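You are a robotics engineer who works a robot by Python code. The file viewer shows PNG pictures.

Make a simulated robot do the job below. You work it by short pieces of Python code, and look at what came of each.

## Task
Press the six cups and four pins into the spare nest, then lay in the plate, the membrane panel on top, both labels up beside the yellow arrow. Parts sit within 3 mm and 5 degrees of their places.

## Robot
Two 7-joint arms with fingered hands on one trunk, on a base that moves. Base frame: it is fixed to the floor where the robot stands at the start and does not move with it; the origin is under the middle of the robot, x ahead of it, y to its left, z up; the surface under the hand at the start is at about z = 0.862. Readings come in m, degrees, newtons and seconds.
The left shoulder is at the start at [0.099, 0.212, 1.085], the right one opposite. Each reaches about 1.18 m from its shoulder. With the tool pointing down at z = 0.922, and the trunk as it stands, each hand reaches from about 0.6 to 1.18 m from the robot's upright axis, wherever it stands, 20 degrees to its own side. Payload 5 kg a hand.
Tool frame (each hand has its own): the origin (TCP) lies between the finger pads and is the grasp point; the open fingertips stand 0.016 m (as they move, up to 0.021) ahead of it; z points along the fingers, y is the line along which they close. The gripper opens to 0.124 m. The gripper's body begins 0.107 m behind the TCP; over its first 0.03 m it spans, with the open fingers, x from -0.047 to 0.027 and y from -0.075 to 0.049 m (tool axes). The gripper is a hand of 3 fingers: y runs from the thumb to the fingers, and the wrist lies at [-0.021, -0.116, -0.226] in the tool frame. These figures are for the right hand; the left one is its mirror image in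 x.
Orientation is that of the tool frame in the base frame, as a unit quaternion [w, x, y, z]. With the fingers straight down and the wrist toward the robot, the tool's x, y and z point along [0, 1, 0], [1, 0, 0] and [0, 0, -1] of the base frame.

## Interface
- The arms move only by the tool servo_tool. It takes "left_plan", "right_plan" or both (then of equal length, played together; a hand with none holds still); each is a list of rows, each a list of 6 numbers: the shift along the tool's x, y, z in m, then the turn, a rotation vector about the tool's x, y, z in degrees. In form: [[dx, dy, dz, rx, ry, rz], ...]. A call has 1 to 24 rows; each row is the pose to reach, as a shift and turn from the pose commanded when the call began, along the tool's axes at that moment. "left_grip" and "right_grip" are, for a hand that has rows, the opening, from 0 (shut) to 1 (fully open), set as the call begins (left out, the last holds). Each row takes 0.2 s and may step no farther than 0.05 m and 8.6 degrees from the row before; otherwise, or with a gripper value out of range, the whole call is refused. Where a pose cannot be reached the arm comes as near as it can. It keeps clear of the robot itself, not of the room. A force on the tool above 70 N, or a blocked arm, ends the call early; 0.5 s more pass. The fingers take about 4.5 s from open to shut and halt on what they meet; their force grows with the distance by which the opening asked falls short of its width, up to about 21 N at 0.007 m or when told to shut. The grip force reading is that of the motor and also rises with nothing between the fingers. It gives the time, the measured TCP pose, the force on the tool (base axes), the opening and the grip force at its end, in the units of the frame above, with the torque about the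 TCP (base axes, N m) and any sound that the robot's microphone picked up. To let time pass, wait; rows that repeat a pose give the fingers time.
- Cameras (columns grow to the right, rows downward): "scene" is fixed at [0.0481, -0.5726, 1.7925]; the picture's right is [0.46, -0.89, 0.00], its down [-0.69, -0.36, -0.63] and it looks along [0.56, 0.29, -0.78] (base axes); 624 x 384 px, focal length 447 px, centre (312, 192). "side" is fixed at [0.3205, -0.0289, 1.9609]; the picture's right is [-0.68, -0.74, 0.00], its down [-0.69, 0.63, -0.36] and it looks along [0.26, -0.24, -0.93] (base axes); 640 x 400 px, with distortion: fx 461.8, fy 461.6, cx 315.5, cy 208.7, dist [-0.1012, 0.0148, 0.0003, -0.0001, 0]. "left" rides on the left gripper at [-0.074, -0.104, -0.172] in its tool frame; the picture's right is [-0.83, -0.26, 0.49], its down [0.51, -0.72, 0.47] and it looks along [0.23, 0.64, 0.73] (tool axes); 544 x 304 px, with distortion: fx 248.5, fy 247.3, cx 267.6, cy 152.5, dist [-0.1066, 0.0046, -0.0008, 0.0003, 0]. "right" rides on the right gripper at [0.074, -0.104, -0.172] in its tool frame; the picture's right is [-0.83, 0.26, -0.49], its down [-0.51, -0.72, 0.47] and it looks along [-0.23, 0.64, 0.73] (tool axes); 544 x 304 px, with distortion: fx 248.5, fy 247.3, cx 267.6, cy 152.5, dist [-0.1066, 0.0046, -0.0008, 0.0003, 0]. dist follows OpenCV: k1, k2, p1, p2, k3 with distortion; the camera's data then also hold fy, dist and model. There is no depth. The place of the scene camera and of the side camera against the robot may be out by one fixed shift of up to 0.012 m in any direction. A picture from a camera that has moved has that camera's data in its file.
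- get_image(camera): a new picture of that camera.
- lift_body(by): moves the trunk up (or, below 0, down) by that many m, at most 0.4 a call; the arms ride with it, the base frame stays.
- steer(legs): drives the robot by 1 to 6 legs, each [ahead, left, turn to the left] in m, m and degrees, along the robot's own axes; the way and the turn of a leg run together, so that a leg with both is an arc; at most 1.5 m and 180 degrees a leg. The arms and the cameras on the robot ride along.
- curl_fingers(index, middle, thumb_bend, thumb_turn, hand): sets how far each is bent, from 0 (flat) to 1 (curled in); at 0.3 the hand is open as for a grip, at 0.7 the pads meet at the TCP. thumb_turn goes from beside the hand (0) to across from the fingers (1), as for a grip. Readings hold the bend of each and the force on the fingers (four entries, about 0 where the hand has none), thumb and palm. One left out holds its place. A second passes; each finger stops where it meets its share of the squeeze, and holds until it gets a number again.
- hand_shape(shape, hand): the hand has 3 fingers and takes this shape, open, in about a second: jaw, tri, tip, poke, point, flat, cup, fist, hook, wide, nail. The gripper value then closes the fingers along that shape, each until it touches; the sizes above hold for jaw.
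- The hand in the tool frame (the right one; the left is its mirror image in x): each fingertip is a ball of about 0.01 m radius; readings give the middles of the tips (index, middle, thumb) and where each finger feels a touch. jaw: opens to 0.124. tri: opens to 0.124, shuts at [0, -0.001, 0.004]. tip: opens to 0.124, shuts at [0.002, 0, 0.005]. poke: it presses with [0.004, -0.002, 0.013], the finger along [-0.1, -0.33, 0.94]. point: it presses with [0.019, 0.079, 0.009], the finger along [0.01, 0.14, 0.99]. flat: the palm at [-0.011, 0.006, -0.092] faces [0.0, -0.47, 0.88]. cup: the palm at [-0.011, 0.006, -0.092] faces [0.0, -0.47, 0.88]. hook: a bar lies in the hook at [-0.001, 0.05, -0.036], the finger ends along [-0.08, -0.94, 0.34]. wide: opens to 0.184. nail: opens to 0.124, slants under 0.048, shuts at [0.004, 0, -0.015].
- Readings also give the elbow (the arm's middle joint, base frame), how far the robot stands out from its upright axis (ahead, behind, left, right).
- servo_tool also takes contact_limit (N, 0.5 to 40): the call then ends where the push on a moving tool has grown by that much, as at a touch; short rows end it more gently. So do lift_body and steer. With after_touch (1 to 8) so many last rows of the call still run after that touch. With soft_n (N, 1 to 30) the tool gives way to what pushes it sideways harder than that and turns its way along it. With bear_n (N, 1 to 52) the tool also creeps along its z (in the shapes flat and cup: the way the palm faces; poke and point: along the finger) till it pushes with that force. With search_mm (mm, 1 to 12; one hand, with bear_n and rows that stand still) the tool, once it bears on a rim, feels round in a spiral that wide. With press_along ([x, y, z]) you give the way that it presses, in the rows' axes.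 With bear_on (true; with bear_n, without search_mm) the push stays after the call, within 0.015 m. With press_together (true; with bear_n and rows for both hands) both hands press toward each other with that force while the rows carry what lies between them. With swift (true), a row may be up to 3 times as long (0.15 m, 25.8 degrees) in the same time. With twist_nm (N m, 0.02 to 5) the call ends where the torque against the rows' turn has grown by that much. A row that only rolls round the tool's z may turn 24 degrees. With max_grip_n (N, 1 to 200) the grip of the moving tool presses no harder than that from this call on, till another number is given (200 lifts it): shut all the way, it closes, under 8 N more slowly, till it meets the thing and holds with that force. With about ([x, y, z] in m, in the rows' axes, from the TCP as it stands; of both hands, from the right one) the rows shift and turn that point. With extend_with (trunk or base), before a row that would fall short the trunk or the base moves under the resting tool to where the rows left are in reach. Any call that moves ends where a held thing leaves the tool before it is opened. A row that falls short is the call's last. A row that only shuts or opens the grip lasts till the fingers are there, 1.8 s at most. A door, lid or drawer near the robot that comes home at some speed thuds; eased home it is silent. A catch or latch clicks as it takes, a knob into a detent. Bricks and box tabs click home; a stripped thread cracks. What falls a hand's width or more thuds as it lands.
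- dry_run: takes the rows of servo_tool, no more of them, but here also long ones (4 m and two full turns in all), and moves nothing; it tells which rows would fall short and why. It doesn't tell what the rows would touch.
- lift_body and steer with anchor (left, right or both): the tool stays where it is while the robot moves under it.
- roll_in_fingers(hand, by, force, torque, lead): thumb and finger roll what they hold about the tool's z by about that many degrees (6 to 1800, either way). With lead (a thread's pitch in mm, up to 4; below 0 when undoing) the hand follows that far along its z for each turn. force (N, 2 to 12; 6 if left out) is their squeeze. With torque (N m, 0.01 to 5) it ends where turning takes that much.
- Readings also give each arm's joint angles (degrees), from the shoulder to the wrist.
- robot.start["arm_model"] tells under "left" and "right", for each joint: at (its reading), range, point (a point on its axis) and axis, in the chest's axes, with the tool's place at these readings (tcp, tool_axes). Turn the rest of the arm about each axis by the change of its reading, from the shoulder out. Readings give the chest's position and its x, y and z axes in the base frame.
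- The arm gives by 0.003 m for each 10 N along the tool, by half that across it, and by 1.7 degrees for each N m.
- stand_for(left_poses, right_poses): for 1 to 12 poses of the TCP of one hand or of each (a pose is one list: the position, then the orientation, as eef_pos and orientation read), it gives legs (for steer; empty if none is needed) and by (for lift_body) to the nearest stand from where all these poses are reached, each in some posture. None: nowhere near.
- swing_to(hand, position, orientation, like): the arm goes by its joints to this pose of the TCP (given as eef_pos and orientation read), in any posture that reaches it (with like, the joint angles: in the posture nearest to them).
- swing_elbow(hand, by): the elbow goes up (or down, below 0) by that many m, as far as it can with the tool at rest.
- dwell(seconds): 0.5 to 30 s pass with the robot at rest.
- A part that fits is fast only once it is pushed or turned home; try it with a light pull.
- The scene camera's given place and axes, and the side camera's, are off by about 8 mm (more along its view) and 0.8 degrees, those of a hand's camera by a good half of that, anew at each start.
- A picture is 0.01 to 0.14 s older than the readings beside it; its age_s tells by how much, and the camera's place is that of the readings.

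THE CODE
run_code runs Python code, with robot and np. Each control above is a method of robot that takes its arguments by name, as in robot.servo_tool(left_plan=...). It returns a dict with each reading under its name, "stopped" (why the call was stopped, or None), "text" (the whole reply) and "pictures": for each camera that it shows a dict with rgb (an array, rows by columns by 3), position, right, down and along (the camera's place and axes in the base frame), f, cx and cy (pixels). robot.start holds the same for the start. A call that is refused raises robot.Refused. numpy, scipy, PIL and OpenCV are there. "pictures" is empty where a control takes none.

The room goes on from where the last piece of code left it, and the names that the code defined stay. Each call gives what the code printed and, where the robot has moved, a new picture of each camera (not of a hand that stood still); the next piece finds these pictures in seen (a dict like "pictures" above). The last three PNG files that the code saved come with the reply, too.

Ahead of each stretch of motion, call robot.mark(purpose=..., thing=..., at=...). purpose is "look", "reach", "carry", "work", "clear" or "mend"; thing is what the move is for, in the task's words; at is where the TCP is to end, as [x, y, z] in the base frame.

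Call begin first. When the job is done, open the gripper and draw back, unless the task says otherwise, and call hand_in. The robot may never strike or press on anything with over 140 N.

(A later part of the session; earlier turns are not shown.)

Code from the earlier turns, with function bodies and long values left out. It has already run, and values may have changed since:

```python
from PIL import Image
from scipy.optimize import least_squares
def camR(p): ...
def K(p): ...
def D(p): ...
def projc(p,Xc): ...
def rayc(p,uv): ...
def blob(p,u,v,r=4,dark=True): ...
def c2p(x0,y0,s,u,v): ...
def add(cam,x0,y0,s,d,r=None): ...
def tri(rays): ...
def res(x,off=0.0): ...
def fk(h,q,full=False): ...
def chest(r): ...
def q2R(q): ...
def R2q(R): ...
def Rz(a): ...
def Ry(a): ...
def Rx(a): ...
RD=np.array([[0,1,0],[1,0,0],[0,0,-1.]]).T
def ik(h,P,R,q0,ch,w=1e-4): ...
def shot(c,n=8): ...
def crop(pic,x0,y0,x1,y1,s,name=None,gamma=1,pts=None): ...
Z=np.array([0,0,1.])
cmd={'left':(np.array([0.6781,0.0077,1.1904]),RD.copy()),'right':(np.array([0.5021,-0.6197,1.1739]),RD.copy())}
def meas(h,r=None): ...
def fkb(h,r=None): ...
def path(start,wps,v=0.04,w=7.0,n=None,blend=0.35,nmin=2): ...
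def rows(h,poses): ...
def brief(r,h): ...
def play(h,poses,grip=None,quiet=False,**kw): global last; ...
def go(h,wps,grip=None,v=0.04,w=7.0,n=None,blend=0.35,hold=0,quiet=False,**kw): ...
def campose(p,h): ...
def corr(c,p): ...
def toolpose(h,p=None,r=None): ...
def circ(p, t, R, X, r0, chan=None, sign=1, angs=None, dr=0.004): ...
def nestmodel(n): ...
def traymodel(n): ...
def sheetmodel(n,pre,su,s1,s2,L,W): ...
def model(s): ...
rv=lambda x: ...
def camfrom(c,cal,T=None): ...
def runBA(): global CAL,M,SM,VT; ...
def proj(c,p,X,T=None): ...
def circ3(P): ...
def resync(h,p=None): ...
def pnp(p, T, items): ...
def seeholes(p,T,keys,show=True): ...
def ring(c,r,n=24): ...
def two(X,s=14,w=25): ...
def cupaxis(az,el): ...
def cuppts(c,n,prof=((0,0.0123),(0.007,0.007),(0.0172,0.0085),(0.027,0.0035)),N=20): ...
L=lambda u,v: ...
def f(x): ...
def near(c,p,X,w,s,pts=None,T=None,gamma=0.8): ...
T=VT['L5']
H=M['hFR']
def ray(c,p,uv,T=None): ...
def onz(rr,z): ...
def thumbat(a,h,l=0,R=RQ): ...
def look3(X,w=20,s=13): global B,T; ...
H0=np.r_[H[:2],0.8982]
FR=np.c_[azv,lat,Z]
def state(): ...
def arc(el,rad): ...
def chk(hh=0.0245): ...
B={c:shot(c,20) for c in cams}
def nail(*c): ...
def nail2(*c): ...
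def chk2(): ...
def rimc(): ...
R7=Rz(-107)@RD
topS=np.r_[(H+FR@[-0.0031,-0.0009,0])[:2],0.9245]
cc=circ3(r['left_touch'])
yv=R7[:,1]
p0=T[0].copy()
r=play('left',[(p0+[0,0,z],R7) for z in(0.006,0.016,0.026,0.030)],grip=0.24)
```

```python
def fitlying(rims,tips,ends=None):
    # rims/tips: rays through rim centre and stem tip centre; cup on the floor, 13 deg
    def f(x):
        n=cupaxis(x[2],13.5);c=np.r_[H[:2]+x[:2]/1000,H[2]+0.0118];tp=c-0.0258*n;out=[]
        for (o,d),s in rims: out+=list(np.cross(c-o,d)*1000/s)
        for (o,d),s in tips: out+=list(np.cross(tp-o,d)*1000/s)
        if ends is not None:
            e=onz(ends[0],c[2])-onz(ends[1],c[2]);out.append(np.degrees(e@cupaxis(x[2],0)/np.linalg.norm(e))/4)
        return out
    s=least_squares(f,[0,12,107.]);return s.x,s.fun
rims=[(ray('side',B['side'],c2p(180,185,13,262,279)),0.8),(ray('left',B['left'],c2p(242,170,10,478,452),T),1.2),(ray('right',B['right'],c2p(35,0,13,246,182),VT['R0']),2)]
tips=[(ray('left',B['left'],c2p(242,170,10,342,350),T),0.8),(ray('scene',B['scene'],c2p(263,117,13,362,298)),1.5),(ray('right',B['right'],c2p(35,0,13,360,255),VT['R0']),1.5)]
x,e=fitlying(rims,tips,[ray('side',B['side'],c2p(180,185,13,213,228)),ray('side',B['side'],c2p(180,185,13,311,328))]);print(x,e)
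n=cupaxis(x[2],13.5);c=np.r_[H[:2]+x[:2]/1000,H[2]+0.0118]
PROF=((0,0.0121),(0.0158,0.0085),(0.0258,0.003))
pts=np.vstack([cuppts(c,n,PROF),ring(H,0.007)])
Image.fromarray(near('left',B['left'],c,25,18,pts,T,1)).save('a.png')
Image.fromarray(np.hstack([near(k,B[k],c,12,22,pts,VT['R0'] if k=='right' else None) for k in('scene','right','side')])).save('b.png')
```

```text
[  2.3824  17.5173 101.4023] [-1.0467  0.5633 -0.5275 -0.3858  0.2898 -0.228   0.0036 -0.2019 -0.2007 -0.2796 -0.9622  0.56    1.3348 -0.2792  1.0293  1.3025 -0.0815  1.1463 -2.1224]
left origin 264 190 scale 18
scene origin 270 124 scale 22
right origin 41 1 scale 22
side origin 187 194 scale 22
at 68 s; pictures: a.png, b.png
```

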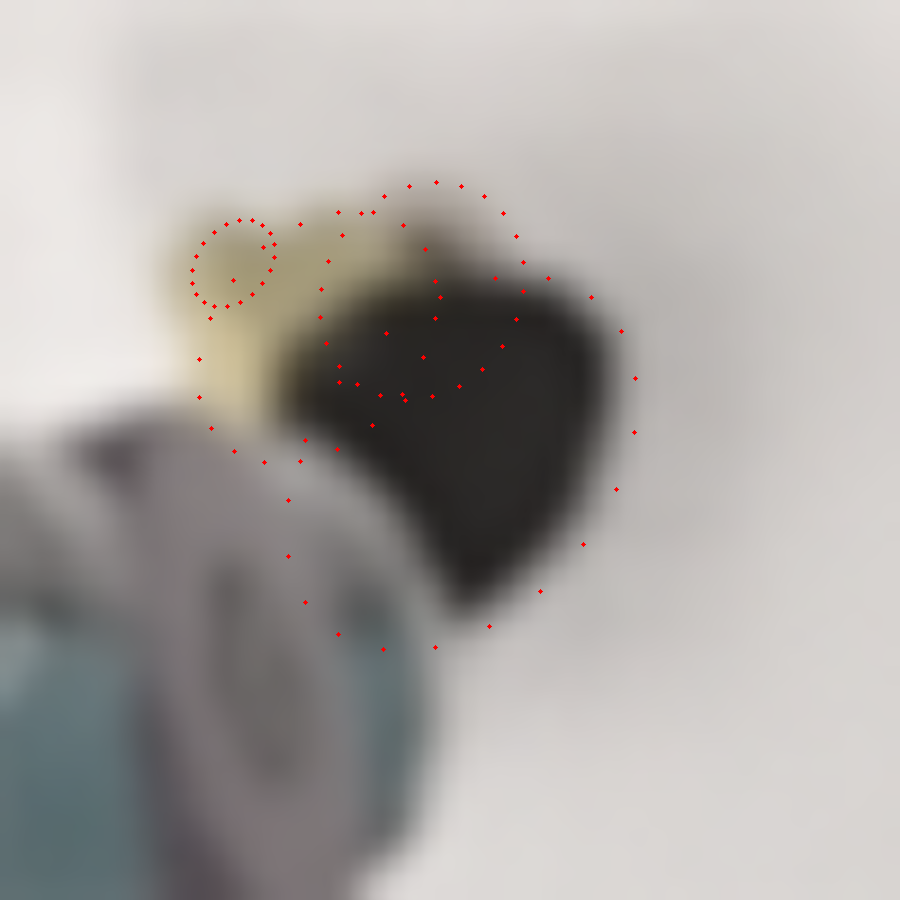

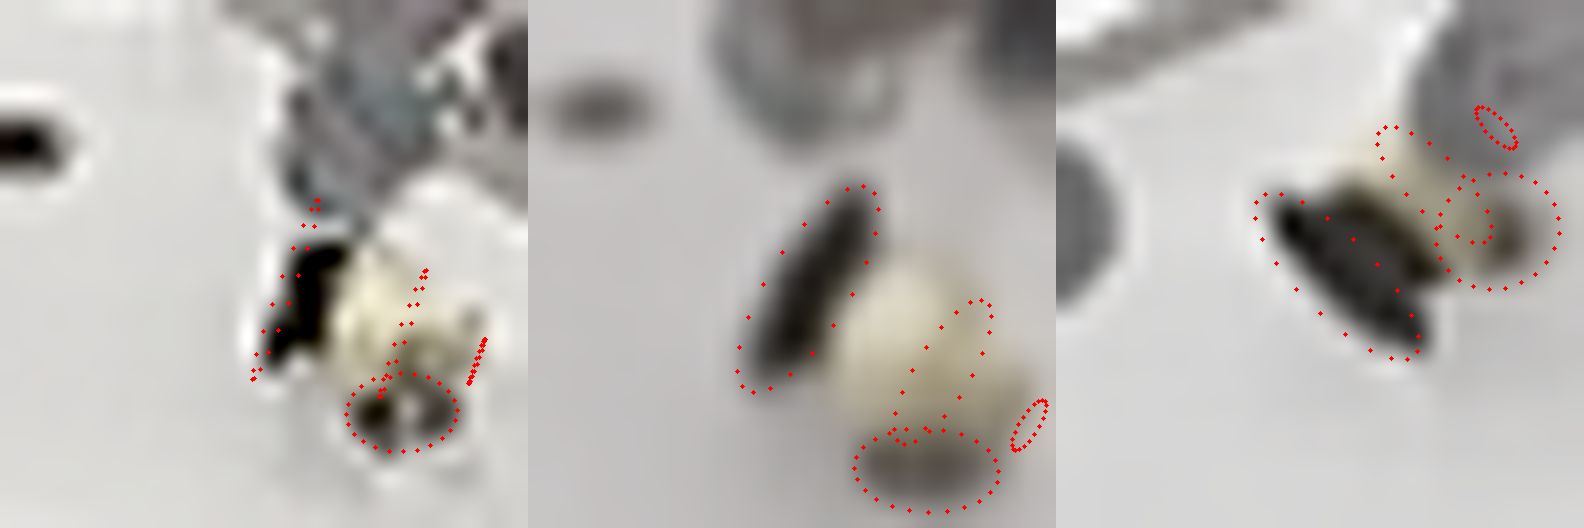

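```python
R5=Rz(-75)@RD
rimL=H0+[0.0026,0.0170,0]
offS=np.array([-0.0002,0.0007,-0.0002])
g=rimL-R5@np.array([0.0037,-0.0035,0])+offS;g[2]=0.9220
robot.mark(purpose='mend',thing='tipped cup',at=[float(v) for v in g])
r=go('left',[(g+[0,0,0.022],R5),(g+[0,0,0.008],R5)],grip=0.085,v=0.012,quiet=True)
r=play('left',[(g+[0,0,0.003],R5),(g,R5)])
look3(c)
```

```text
t 70.5 stopped None
   eef_pos [0.8071, -0.105, 0.9217];   force [0.3, 0.1, 1.9];   wrist_torque [-0.03, 0.02, 0.0];   grip_width 0.0122;   grasp_force 0.1;   finger forces [1.3, 0.7, 0.0, 0.0, 0.2, 0.0];   fingertips [[-0.0094, 0.0148, 0.0052], [0.016, 0.0148, 0.0048], [0.0, -0.0165, 0.0035]];   bend [0.67, 0.67, 0.66, 1.0];   joint angles [120.0, 22.7, -72.8, 84.5, 92.3, -68.4, -15.9];
   cmd [ 0.8076 -0.1051  0.922 ] fk [ 0.8077 -0.1071  0.9238] rot err [ 0.24 -0.08 -0.3 ]
   + left_touch [[-0.0039, 0.0108, 0.0089], [0.0102, 0.0109, 0.0168], None]
   + left joints allow a turn about the tool's z of [140.0, -200.0]
left origin 224 162 scale 10
scene origin 262 116 scale 13
right origin 33 0 scale 13
side origin 179 186 scale 13
at 70 s; pictures: scene, left, side, a.png, b.png
```

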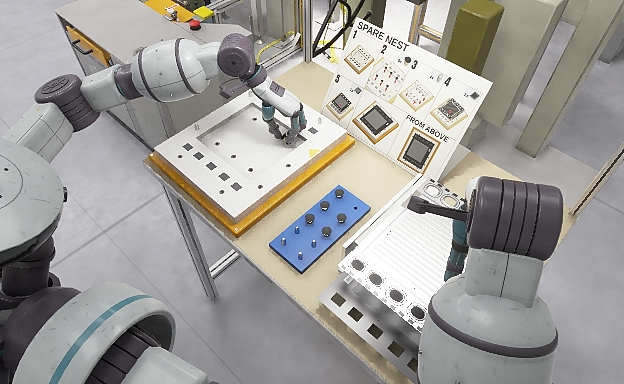

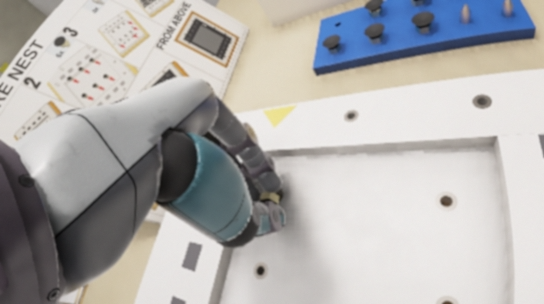

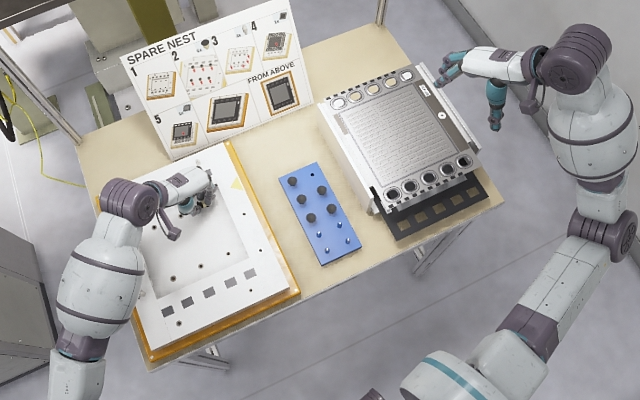

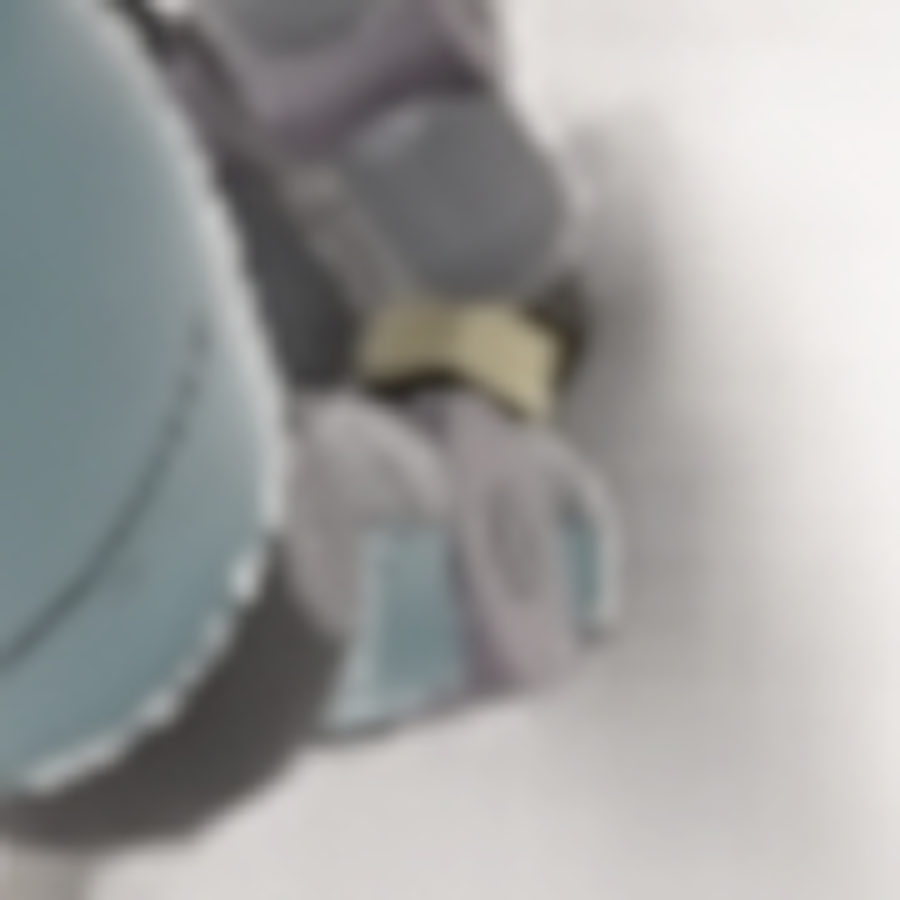

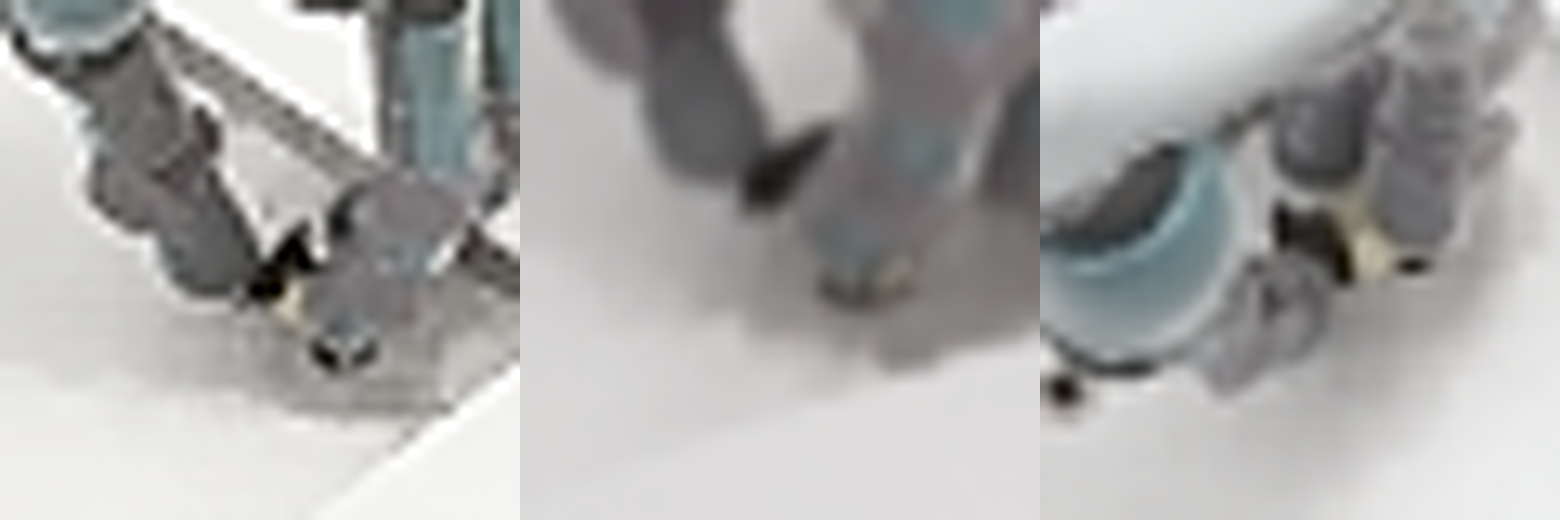

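```python
r=play('left',[(g+[0,0,0.0012],R5)],quiet=True)
r=play('left',[cmd['left']],grip=0,max_grip_n=4)
look3(c);print(T[0])
```

```text
t 72.0 stopped None
   eef_pos [0.8063, -0.1061, 0.9231];   force [-0.1, -0.6, 0.5];   wrist_torque [0.0, -0.02, 0.02];   grip_width 0.0083;   grasp_force 3.5;   finger forces [1.0, 0.1, 0.0, 0.1, 1.2, 0.0];   fingertips [[-0.0092, 0.0149, 0.0039], [0.0164, 0.0102, 0.0048], [0.0, -0.0122, 0.0025]];   bend [0.67, 0.7, 0.68, 1.0];   joint angles [120.0, 22.8, -72.8, 84.6, 92.4, -68.5, -15.8];
   cmd [ 0.8076 -0.1051  0.9232] fk [ 0.8067 -0.106   0.9239] rot err [ 0.23  0.03 -0.3 ]
   + left_mean force [0.23, -0.14, 1.28]
   + left_touch [[-0.0037, 0.0114, 0.0104], None, [-0.0009, -0.0028, 0.0073]]
   + right_mean force [-0.08, 0.04, 0.01]
   + left joints allow a turn about the tool's z of [140.0, -200.0]
left origin 223 163 scale 10
scene origin 262 116 scale 13
right origin 33 0 scale 13
side origin 179 186 scale 13
[ 0.8068 -0.1055  0.9231]
at 72 s; pictures: scene, left, side, a.png, b.png
```

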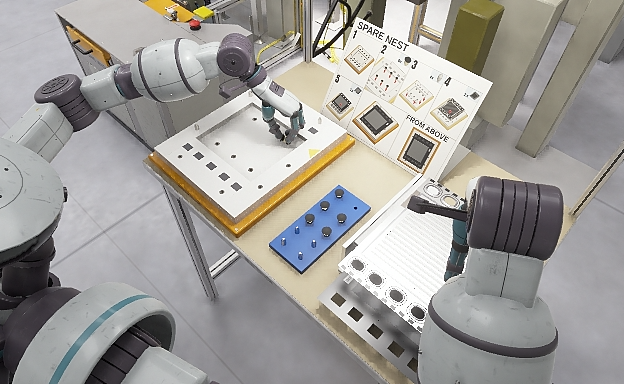

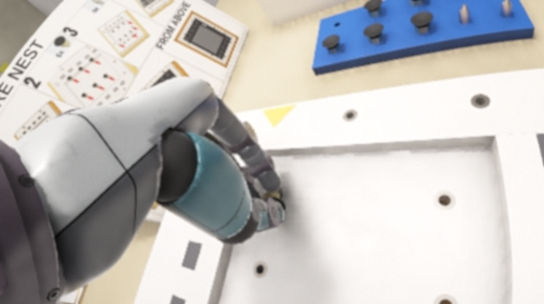

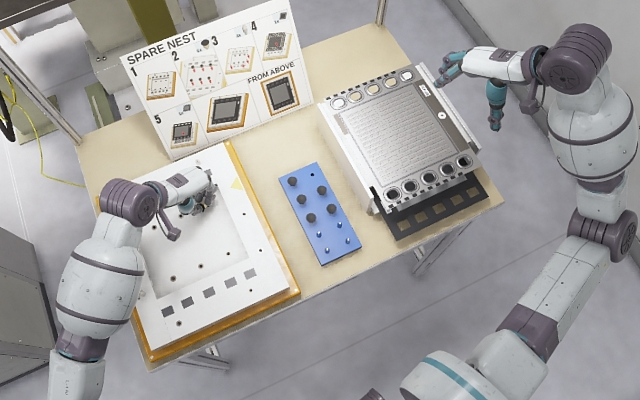

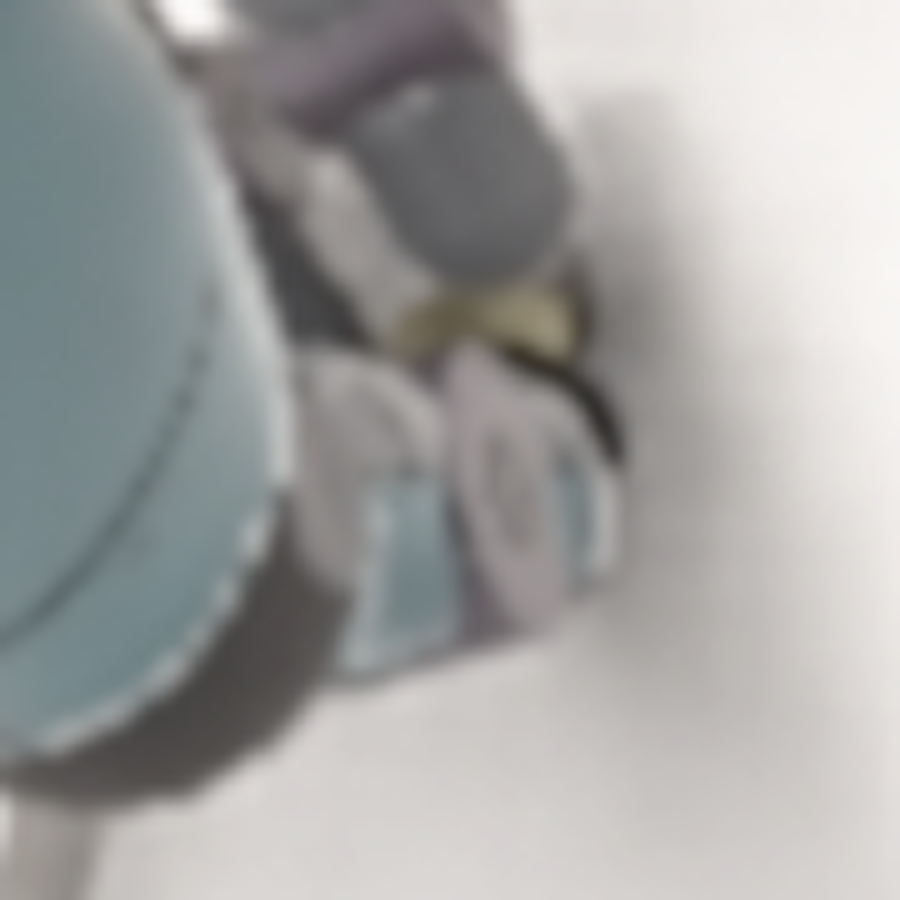

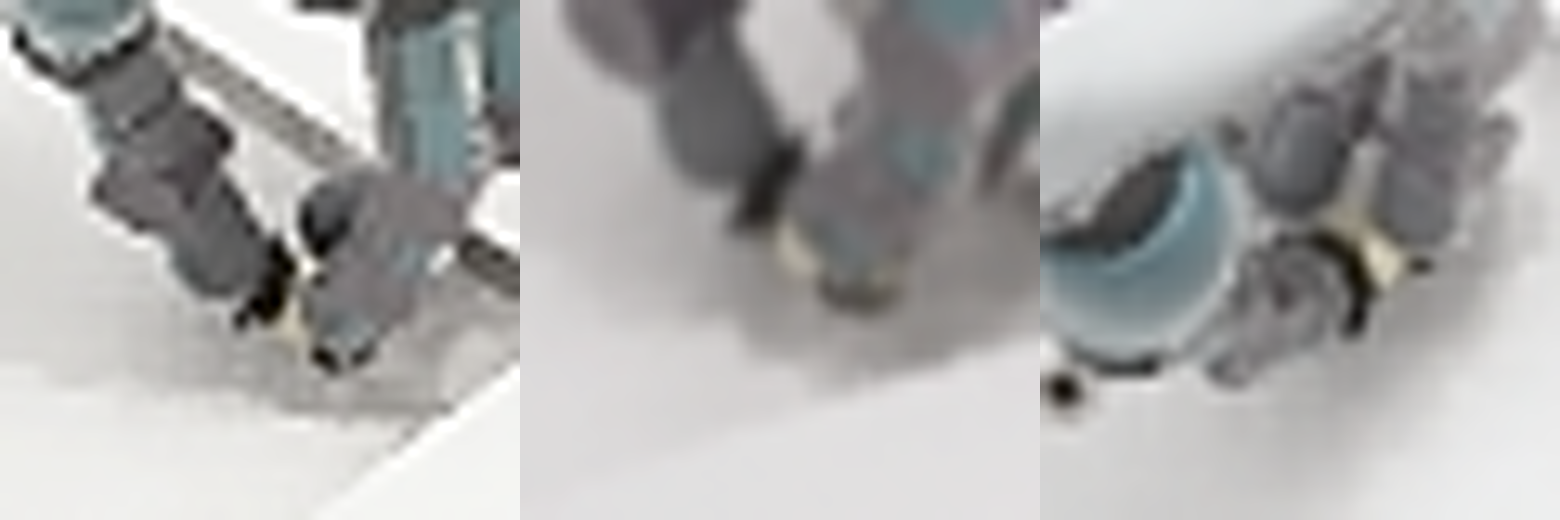

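```python
p0=cmd['left'][0].copy()
r=play('left',[(p0+np.array([-0.0075,0.010,0])*f_+[0,0,0.0003],R5) for f_ in(0.15,0.4,0.7,0.92,1)])
c=H+[-0.008,0.026,0.012]
look3(H+[-0.004,0.013,0.008],12,22);print(T[0])
n=cupaxis(108,13.5);pts=np.vstack([cuppts(c,n,PROF),ring(H,0.007)])
Image.fromarray(near('left',B['left'],H+[-0.004,0.013,0.008],25,18,pts,T,0.8)).save('a.png')
Image.fromarray(np.hstack([near(k,B[k],H+[-0.004,0.013,0.008],12,22,pts,VT['R0'] if k=='right' else None) for k in('scene','right','side')])).save('b.png')
```

```text
t 73.1 stopped None
   eef_pos [0.7982, -0.0963, 0.9248];   force [0.5, -0.9, 1.2];   wrist_torque [0.0, -0.05, 0.04];   grip_width 0.0083;   grasp_force 3.0;   finger forces [1.3, 1.1, 0.1, 0.1, 0.0, 0.0];   fingertips [[-0.0092, 0.0149, 0.0039], [0.0164, 0.0102, 0.0048], [0.0003, -0.0109, 0.0032]];   bend [0.68, 0.7, 0.68, 1.0];   joint angles [119.7, 24.3, -72.5, 86.6, 92.2, -68.6, -15.2];
   cmd [ 0.8001 -0.0951  0.9235] fk [ 0.8    -0.0957  0.9242] rot err [ 0.24 -0.08 -0.3 ]
   + left_touch [[-0.0021, 0.013, 0.0086], [0.0105, 0.0067, 0.0148], None]
   + left joints allow a turn about the tool's z of [140.0, -210.0]
left origin 224 151 scale 10
scene origin 270 127 scale 22
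right origin 40 5 scale 22
side origin 190 195 scale 22
[ 0.7996 -0.0962  0.9242]
left origin 244 171 scale 18
scene origin 270 127 scale 22
right origin 40 5 scale 22
side origin 190 195 scale 22
at 73 s; pictures: scene, left, side, a.png, b.png
```

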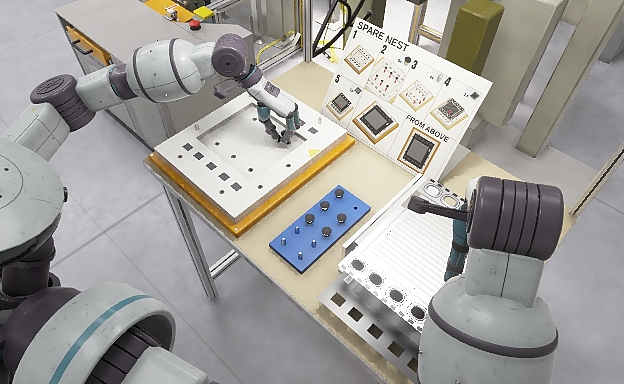

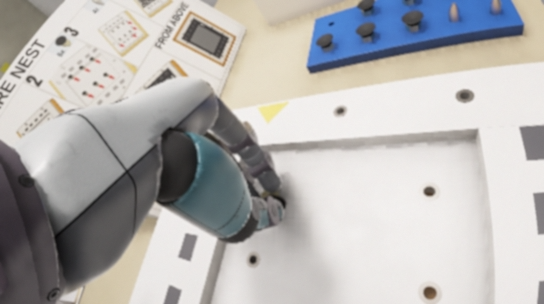

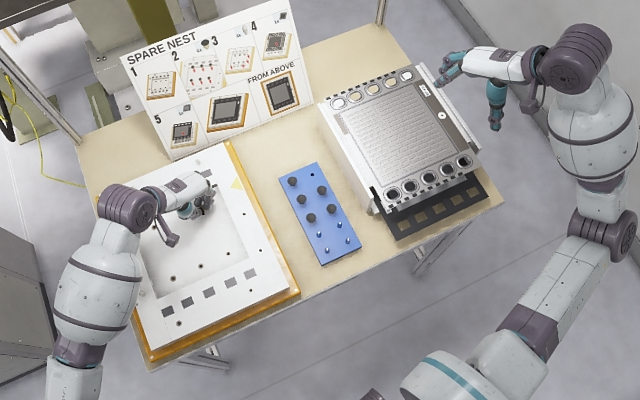

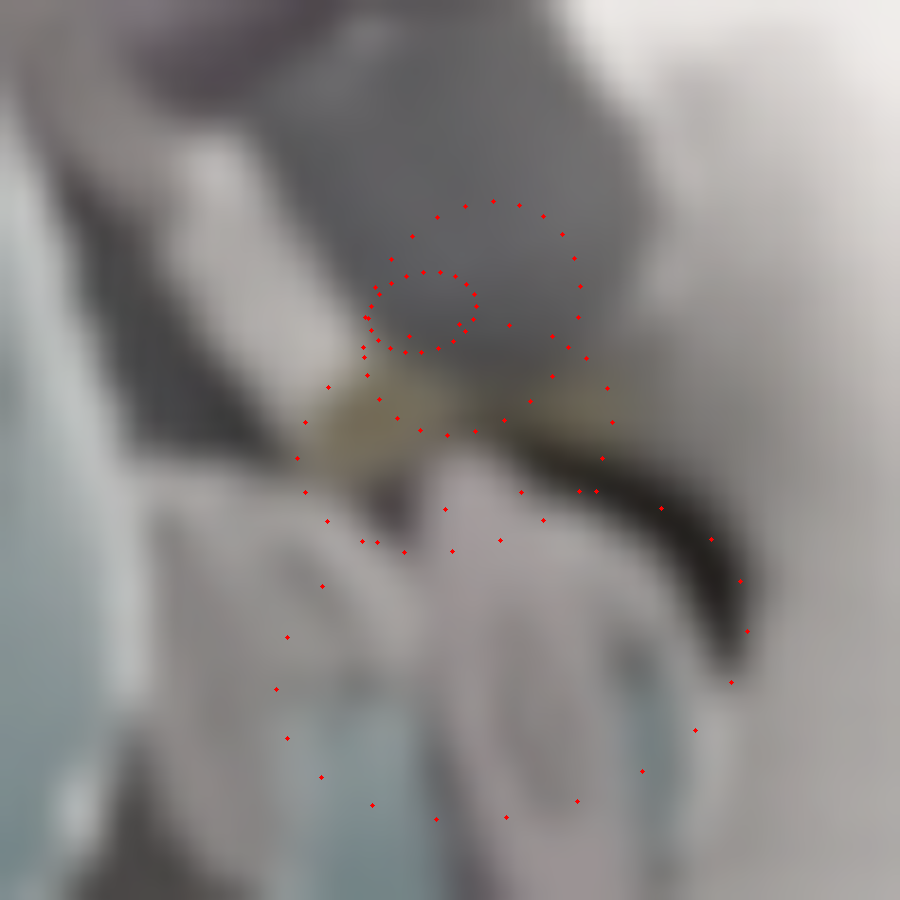

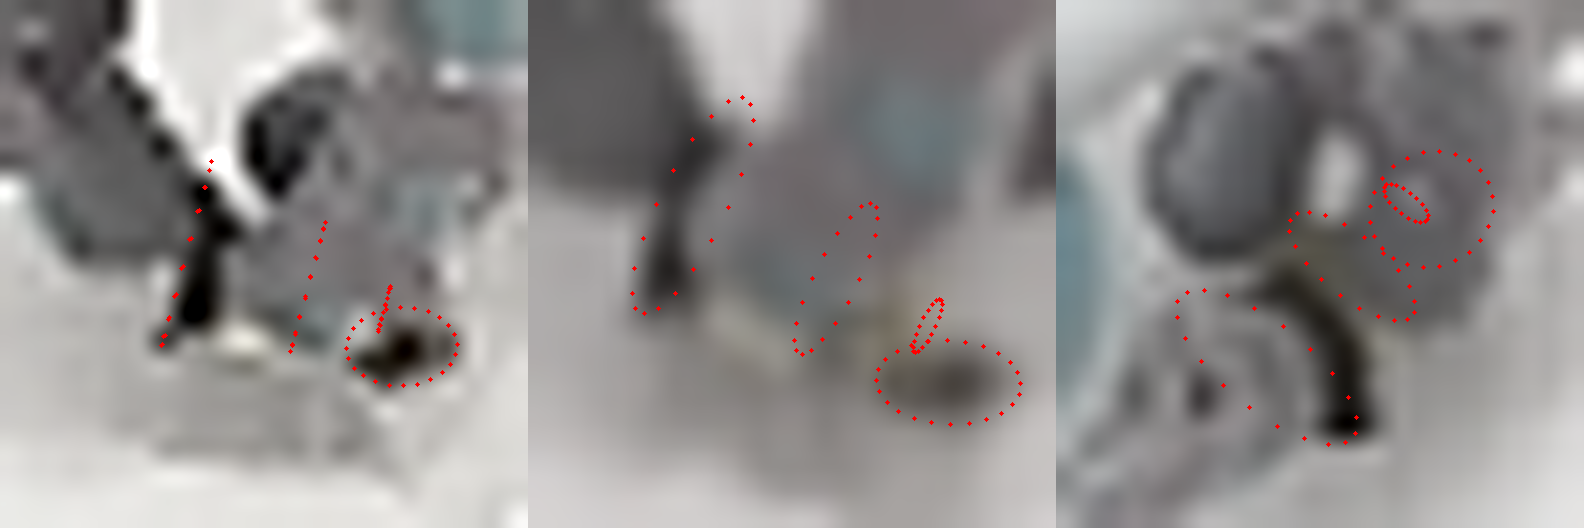

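```python
p0=cmd['left'][0].copy()
RJ=Rz(-72)@RD@Rx(-18)
TH=np.array([0.0003,-0.0265,0.0035])
azv=cupaxis(108,0);lat=np.cross(Z,azv);FR=np.c_[azv,lat,Z]
def ballat(a,l,h,R=RJ): return (H0+FR@np.array([a,l,h])/1000+offS-R@TH,R)
r=play('left',[(p0+[0,0,0.003],R5),(p0+[0,0,0.008],R5),(p0+[0,0,0.014],R5@Rx(-4))]+path((p0+[0,0,0.014],R5@Rx(-4)),[ballat(41,0,33)],v=0.01,w=5),grip=0.24)
look3(H+[-0.004,0.013,0.008],12,22);state()
Image.fromarray(np.hstack([near('left',B['left'],H+[-0.004,0.013,0.008],25,16,q,T,0.8) for q in(pts,None)])).save('a.png')
Image.fromarray(np.hstack([near(k,B[k],H+[-0.004,0.013,0.008],12,22,pts,VT['R0'] if k=='right' else None) for k in('scene','right','side')])).save('b.png')
```

```text
t 75.0 stopped None
   eef_pos [0.8006, -0.1016, 0.9426];   force [0.6, 0.0, -0.5];   wrist_torque [0.01, 0.01, 0.0];   grip_width 0.0269;   grasp_force 0.0;   finger forces [0.0, 0.0, 0.0, 0.1, 0.1, 0.0];   fingertips [[-0.0096, 0.0247, 0.0052], [0.0166, 0.0255, 0.0053], [0.0002, -0.0254, 0.0036]];   bend [0.61, 0.6, 0.61, 1.0];   joint angles [112.3, 30.0, -66.0, 93.9, 91.2, -53.7, -14.7];
   cmd [ 0.8022 -0.1018  0.9425] fk [ 0.8014 -0.1029  0.9427] rot err [ 0.17  0.07 -0.07]
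   + left joints allow a turn about the tool's z of [160.0, -180.0]
left origin 238 172 scale 10
scene origin 270 127 scale 22
right origin 41 5 scale 22
side origin 190 195 scale 22
ball [0.0415 0.0012 0.0326] cmdball [ 0.0417 -0.      0.0328]
left origin 258 192 scale 16
left origin 258 192 scale 16
scene origin 270 127 scale 22
right origin 40 5 scale 22
side origin 190 195 scale 22
at 75 s; pictures: scene, left, side, a.png, b.png
```

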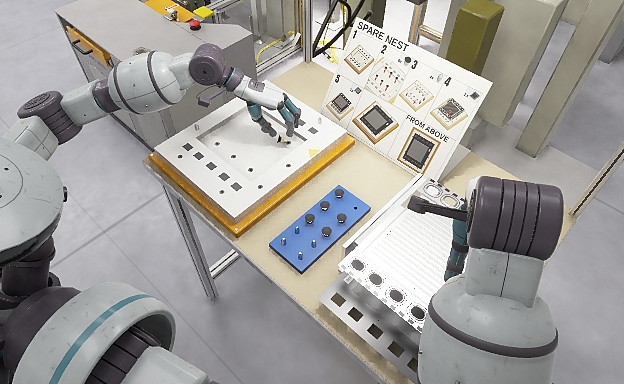

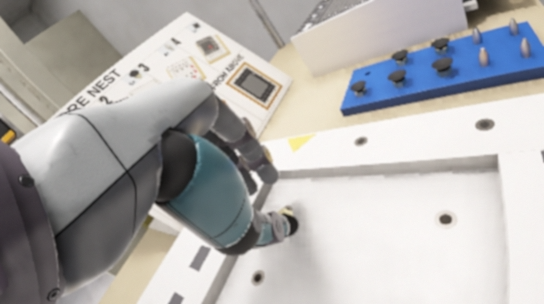

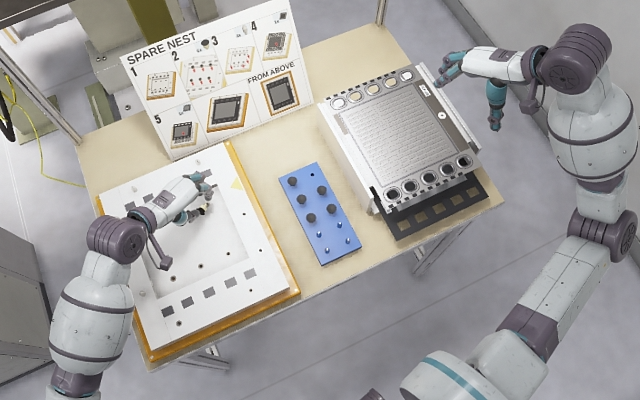

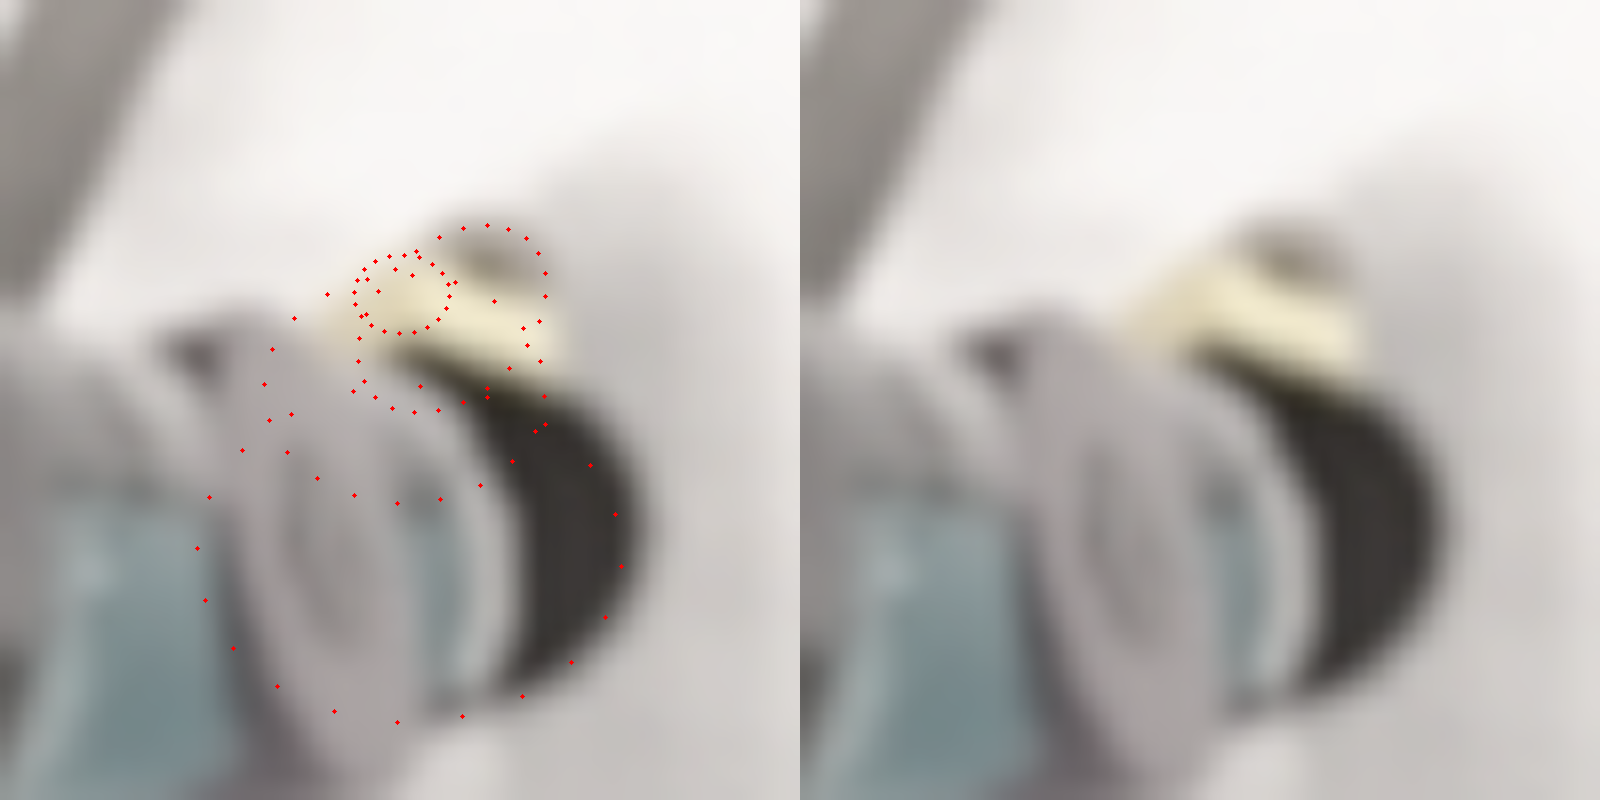

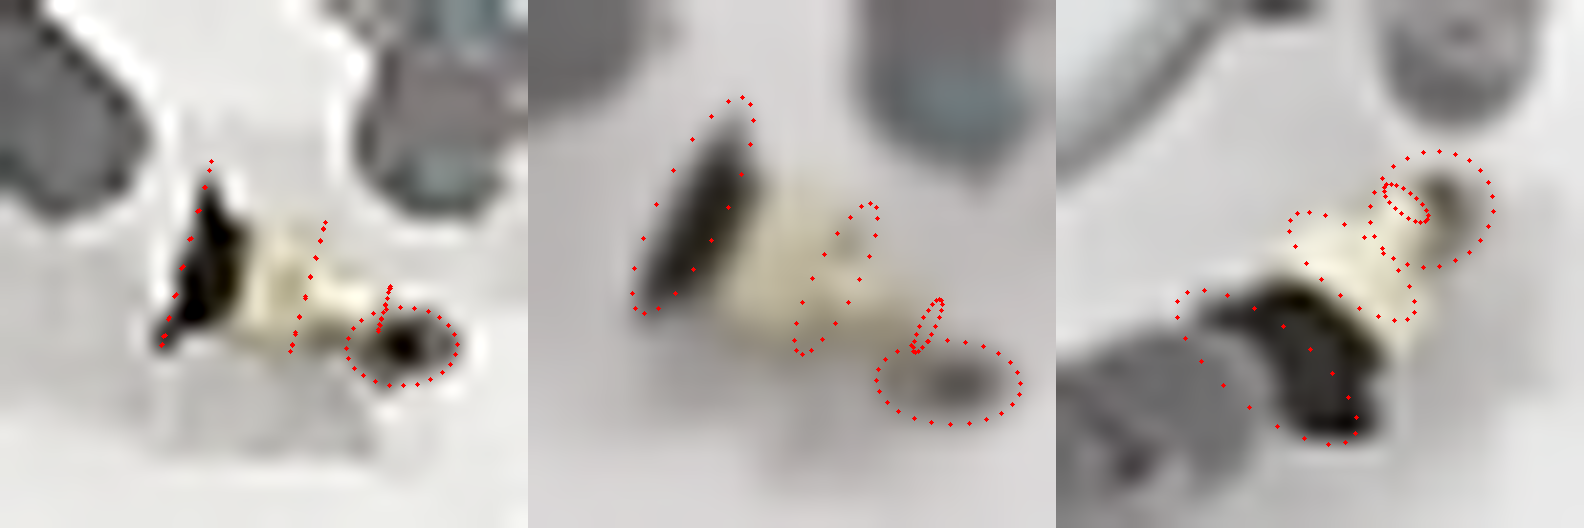

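```python
TH=np.array([0.0003,-0.0258,0.0035])
offS=np.array([0.0006,0.0002,0.0])
r=play('left',[ballat(a,l,h) for a,l,h in[(37,1.2,28),(34,1.2,26.2),(32.2,1.2,26.3),(30.5,1.2,27.1),(29,1.1,27.9),(26.5,1.0,29.8),(24,0.9,31.4),(21.3,0.8,32.7)]])
def chk3(el,tipa=2.0,hh=0):
    look3(H+[-0.004,0.013,0.008],12,22);state()
    n=cupaxis(108,el);pv=H+azv*0.0045;up=np.cross(n,lat);up*=np.sign(up[2]+1e-9*0-0*1) if el<89 else 1
    rc=pv+0.0246*n+0.004*(np.cos(np.radians(el))*Z-np.sin(np.radians(el))*azv)+[0,0,hh]
    pts=np.vstack([cuppts(rc,n,PROF),ring(H,0.007)])
    Image.fromarray(near('left',B['left'],H+[-0.002,0.007,0.012],25,14,pts,T,0.8)).save('a.png')
    Image.fromarray(np.hstack([near(k,B[k],H+[-0.002,0.007,0.012],12,22,pts,VT['R0'] if k=='right' else None) for k in('scene','right','side')])).save('b.png')
chk3(43)
```

```text
t 77.0 stopped None
   eef_pos [0.807, -0.1211, 0.942];   force [-0.5, 0.4, -0.2];   wrist_torque [0.01, 0.0, 0.07];   grip_width 0.0273;   grasp_force 0.0;   finger forces [0.0, 0.0, 0.0, 0.0, 0.0, 0.1];   fingertips [[-0.0096, 0.0247, 0.0052], [0.0166, 0.0255, 0.0053], [0.0002, -0.0254, 0.0036]];   bend [0.61, 0.6, 0.61, 1.0];   joint angles [112.6, 27.8, -66.2, 92.0, 90.4, -53.7, -14.4];
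   cmd [ 0.8081 -0.1206  0.9422] fk [ 0.8079 -0.1209  0.9428] rot err [ 0.17  0.07 -0.07]
   + left joints allow a turn about the tool's z of [150.0, -180.0]
left origin 241 188 scale 10
scene origin 270 127 scale 22
right origin 40 5 scale 22
side origin 190 195 scale 22
ball [0.0211 0.0008 0.0325] cmdball [0.0213 0.0002 0.0327]
left origin 258 200 scale 14
scene origin 273 126 scale 22
right origin 43 4 scale 22
side origin 191 192 scale 22
at 77 s; pictures: scene, left, side, a.png, b.png
```

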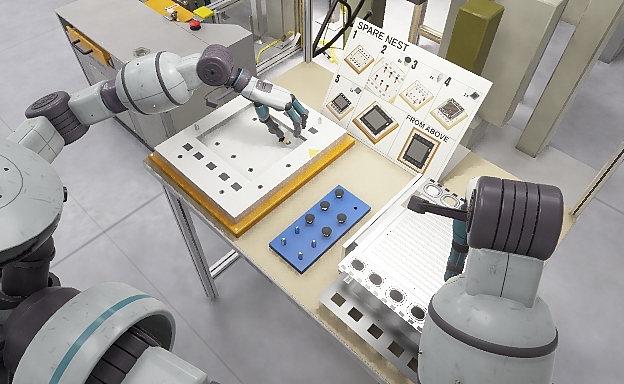

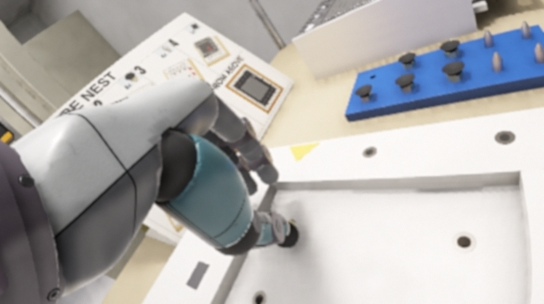

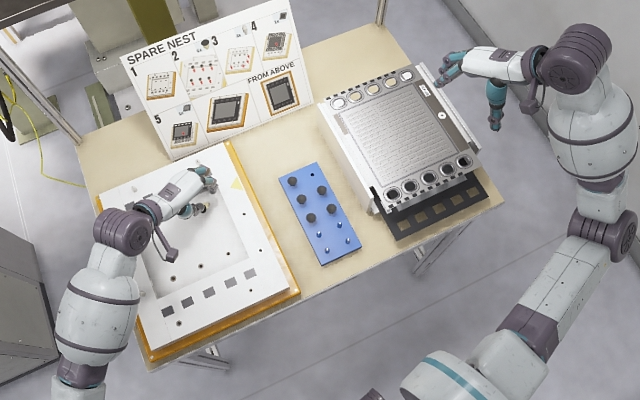

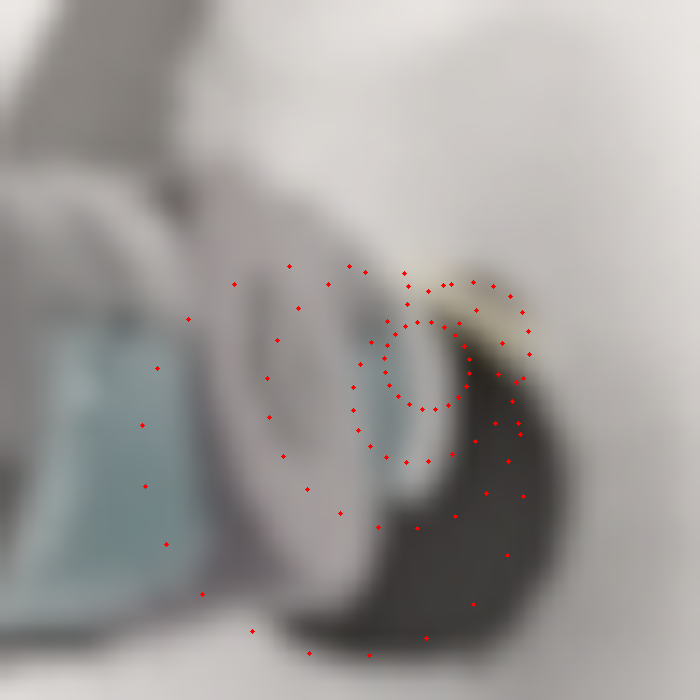

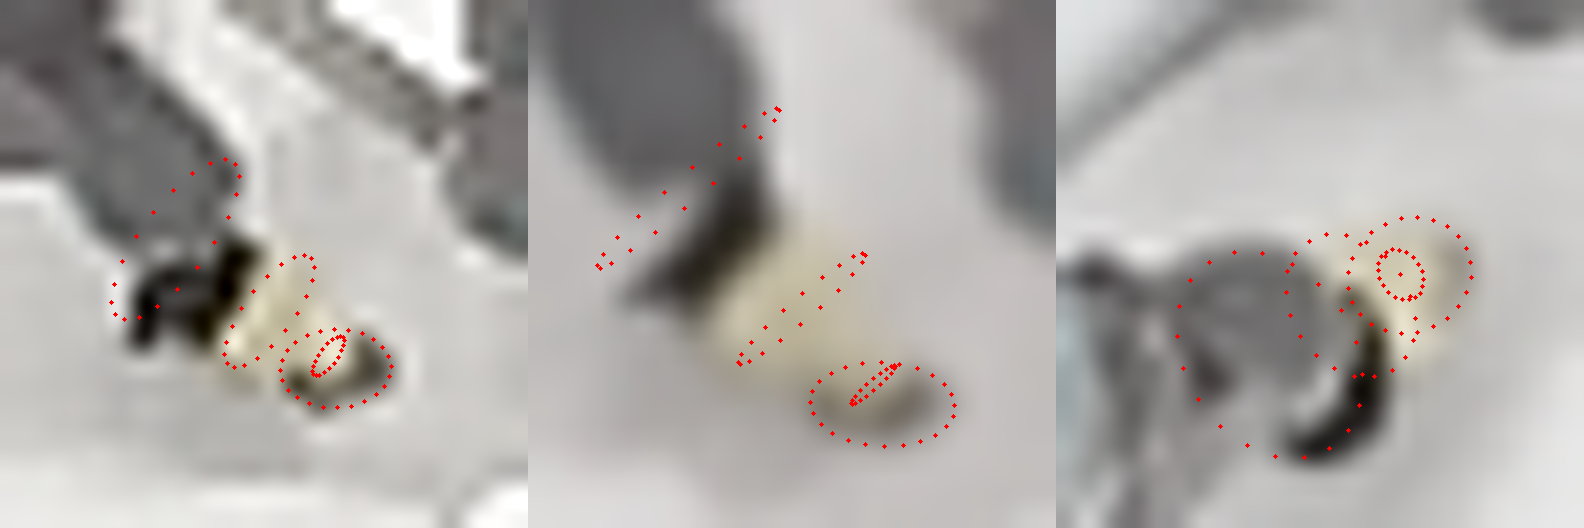

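```python
r=play('left',[ballat(a,l,h) for a,l,h in[(19,0.8,33.7),(16.5,0.7,34.4),(14,0.5,34.9),(11.5,0.3,35.1)]])
chk3(62,hh=-0.002)
```

```text
t 78.2 stopped None
   eef_pos [0.8102, -0.131, 0.9449];   force [-0.5, 0.8, 0.3];   wrist_torque [-0.01, -0.01, -0.01];   grip_width 0.0273;   grasp_force 0.1;   finger forces [0.0, 0.0, 0.0, 0.0, 0.2, 0.0];   fingertips [[-0.0096, 0.0247, 0.0052], [0.0166, 0.0255, 0.0053], [0.0002, -0.0254, 0.0036]];   bend [0.61, 0.6, 0.61, 1.0];   joint angles [113.5, 26.7, -67.0, 90.8, 90.6, -53.3, -14.2];
   cmd [ 0.8116 -0.1298  0.9446] fk [ 0.8118 -0.1311  0.9454] rot err [ 0.17  0.07 -0.07]
   + left joints allow a turn about the tool's z of [150.0, -180.0]
left origin 246 198 scale 10
scene origin 270 127 scale 22
right origin 40 5 scale 22
side origin 190 195 scale 22
ball [ 0.0107 -0.0003  0.0353] cmdball [ 0.0115 -0.0003  0.0351]
left origin 262 210 scale 14
scene origin 273 126 scale 22
right origin 43 4 scale 22
side origin 191 192 scale 22
at 78 s; pictures: scene, left, side, a.png, b.png
```

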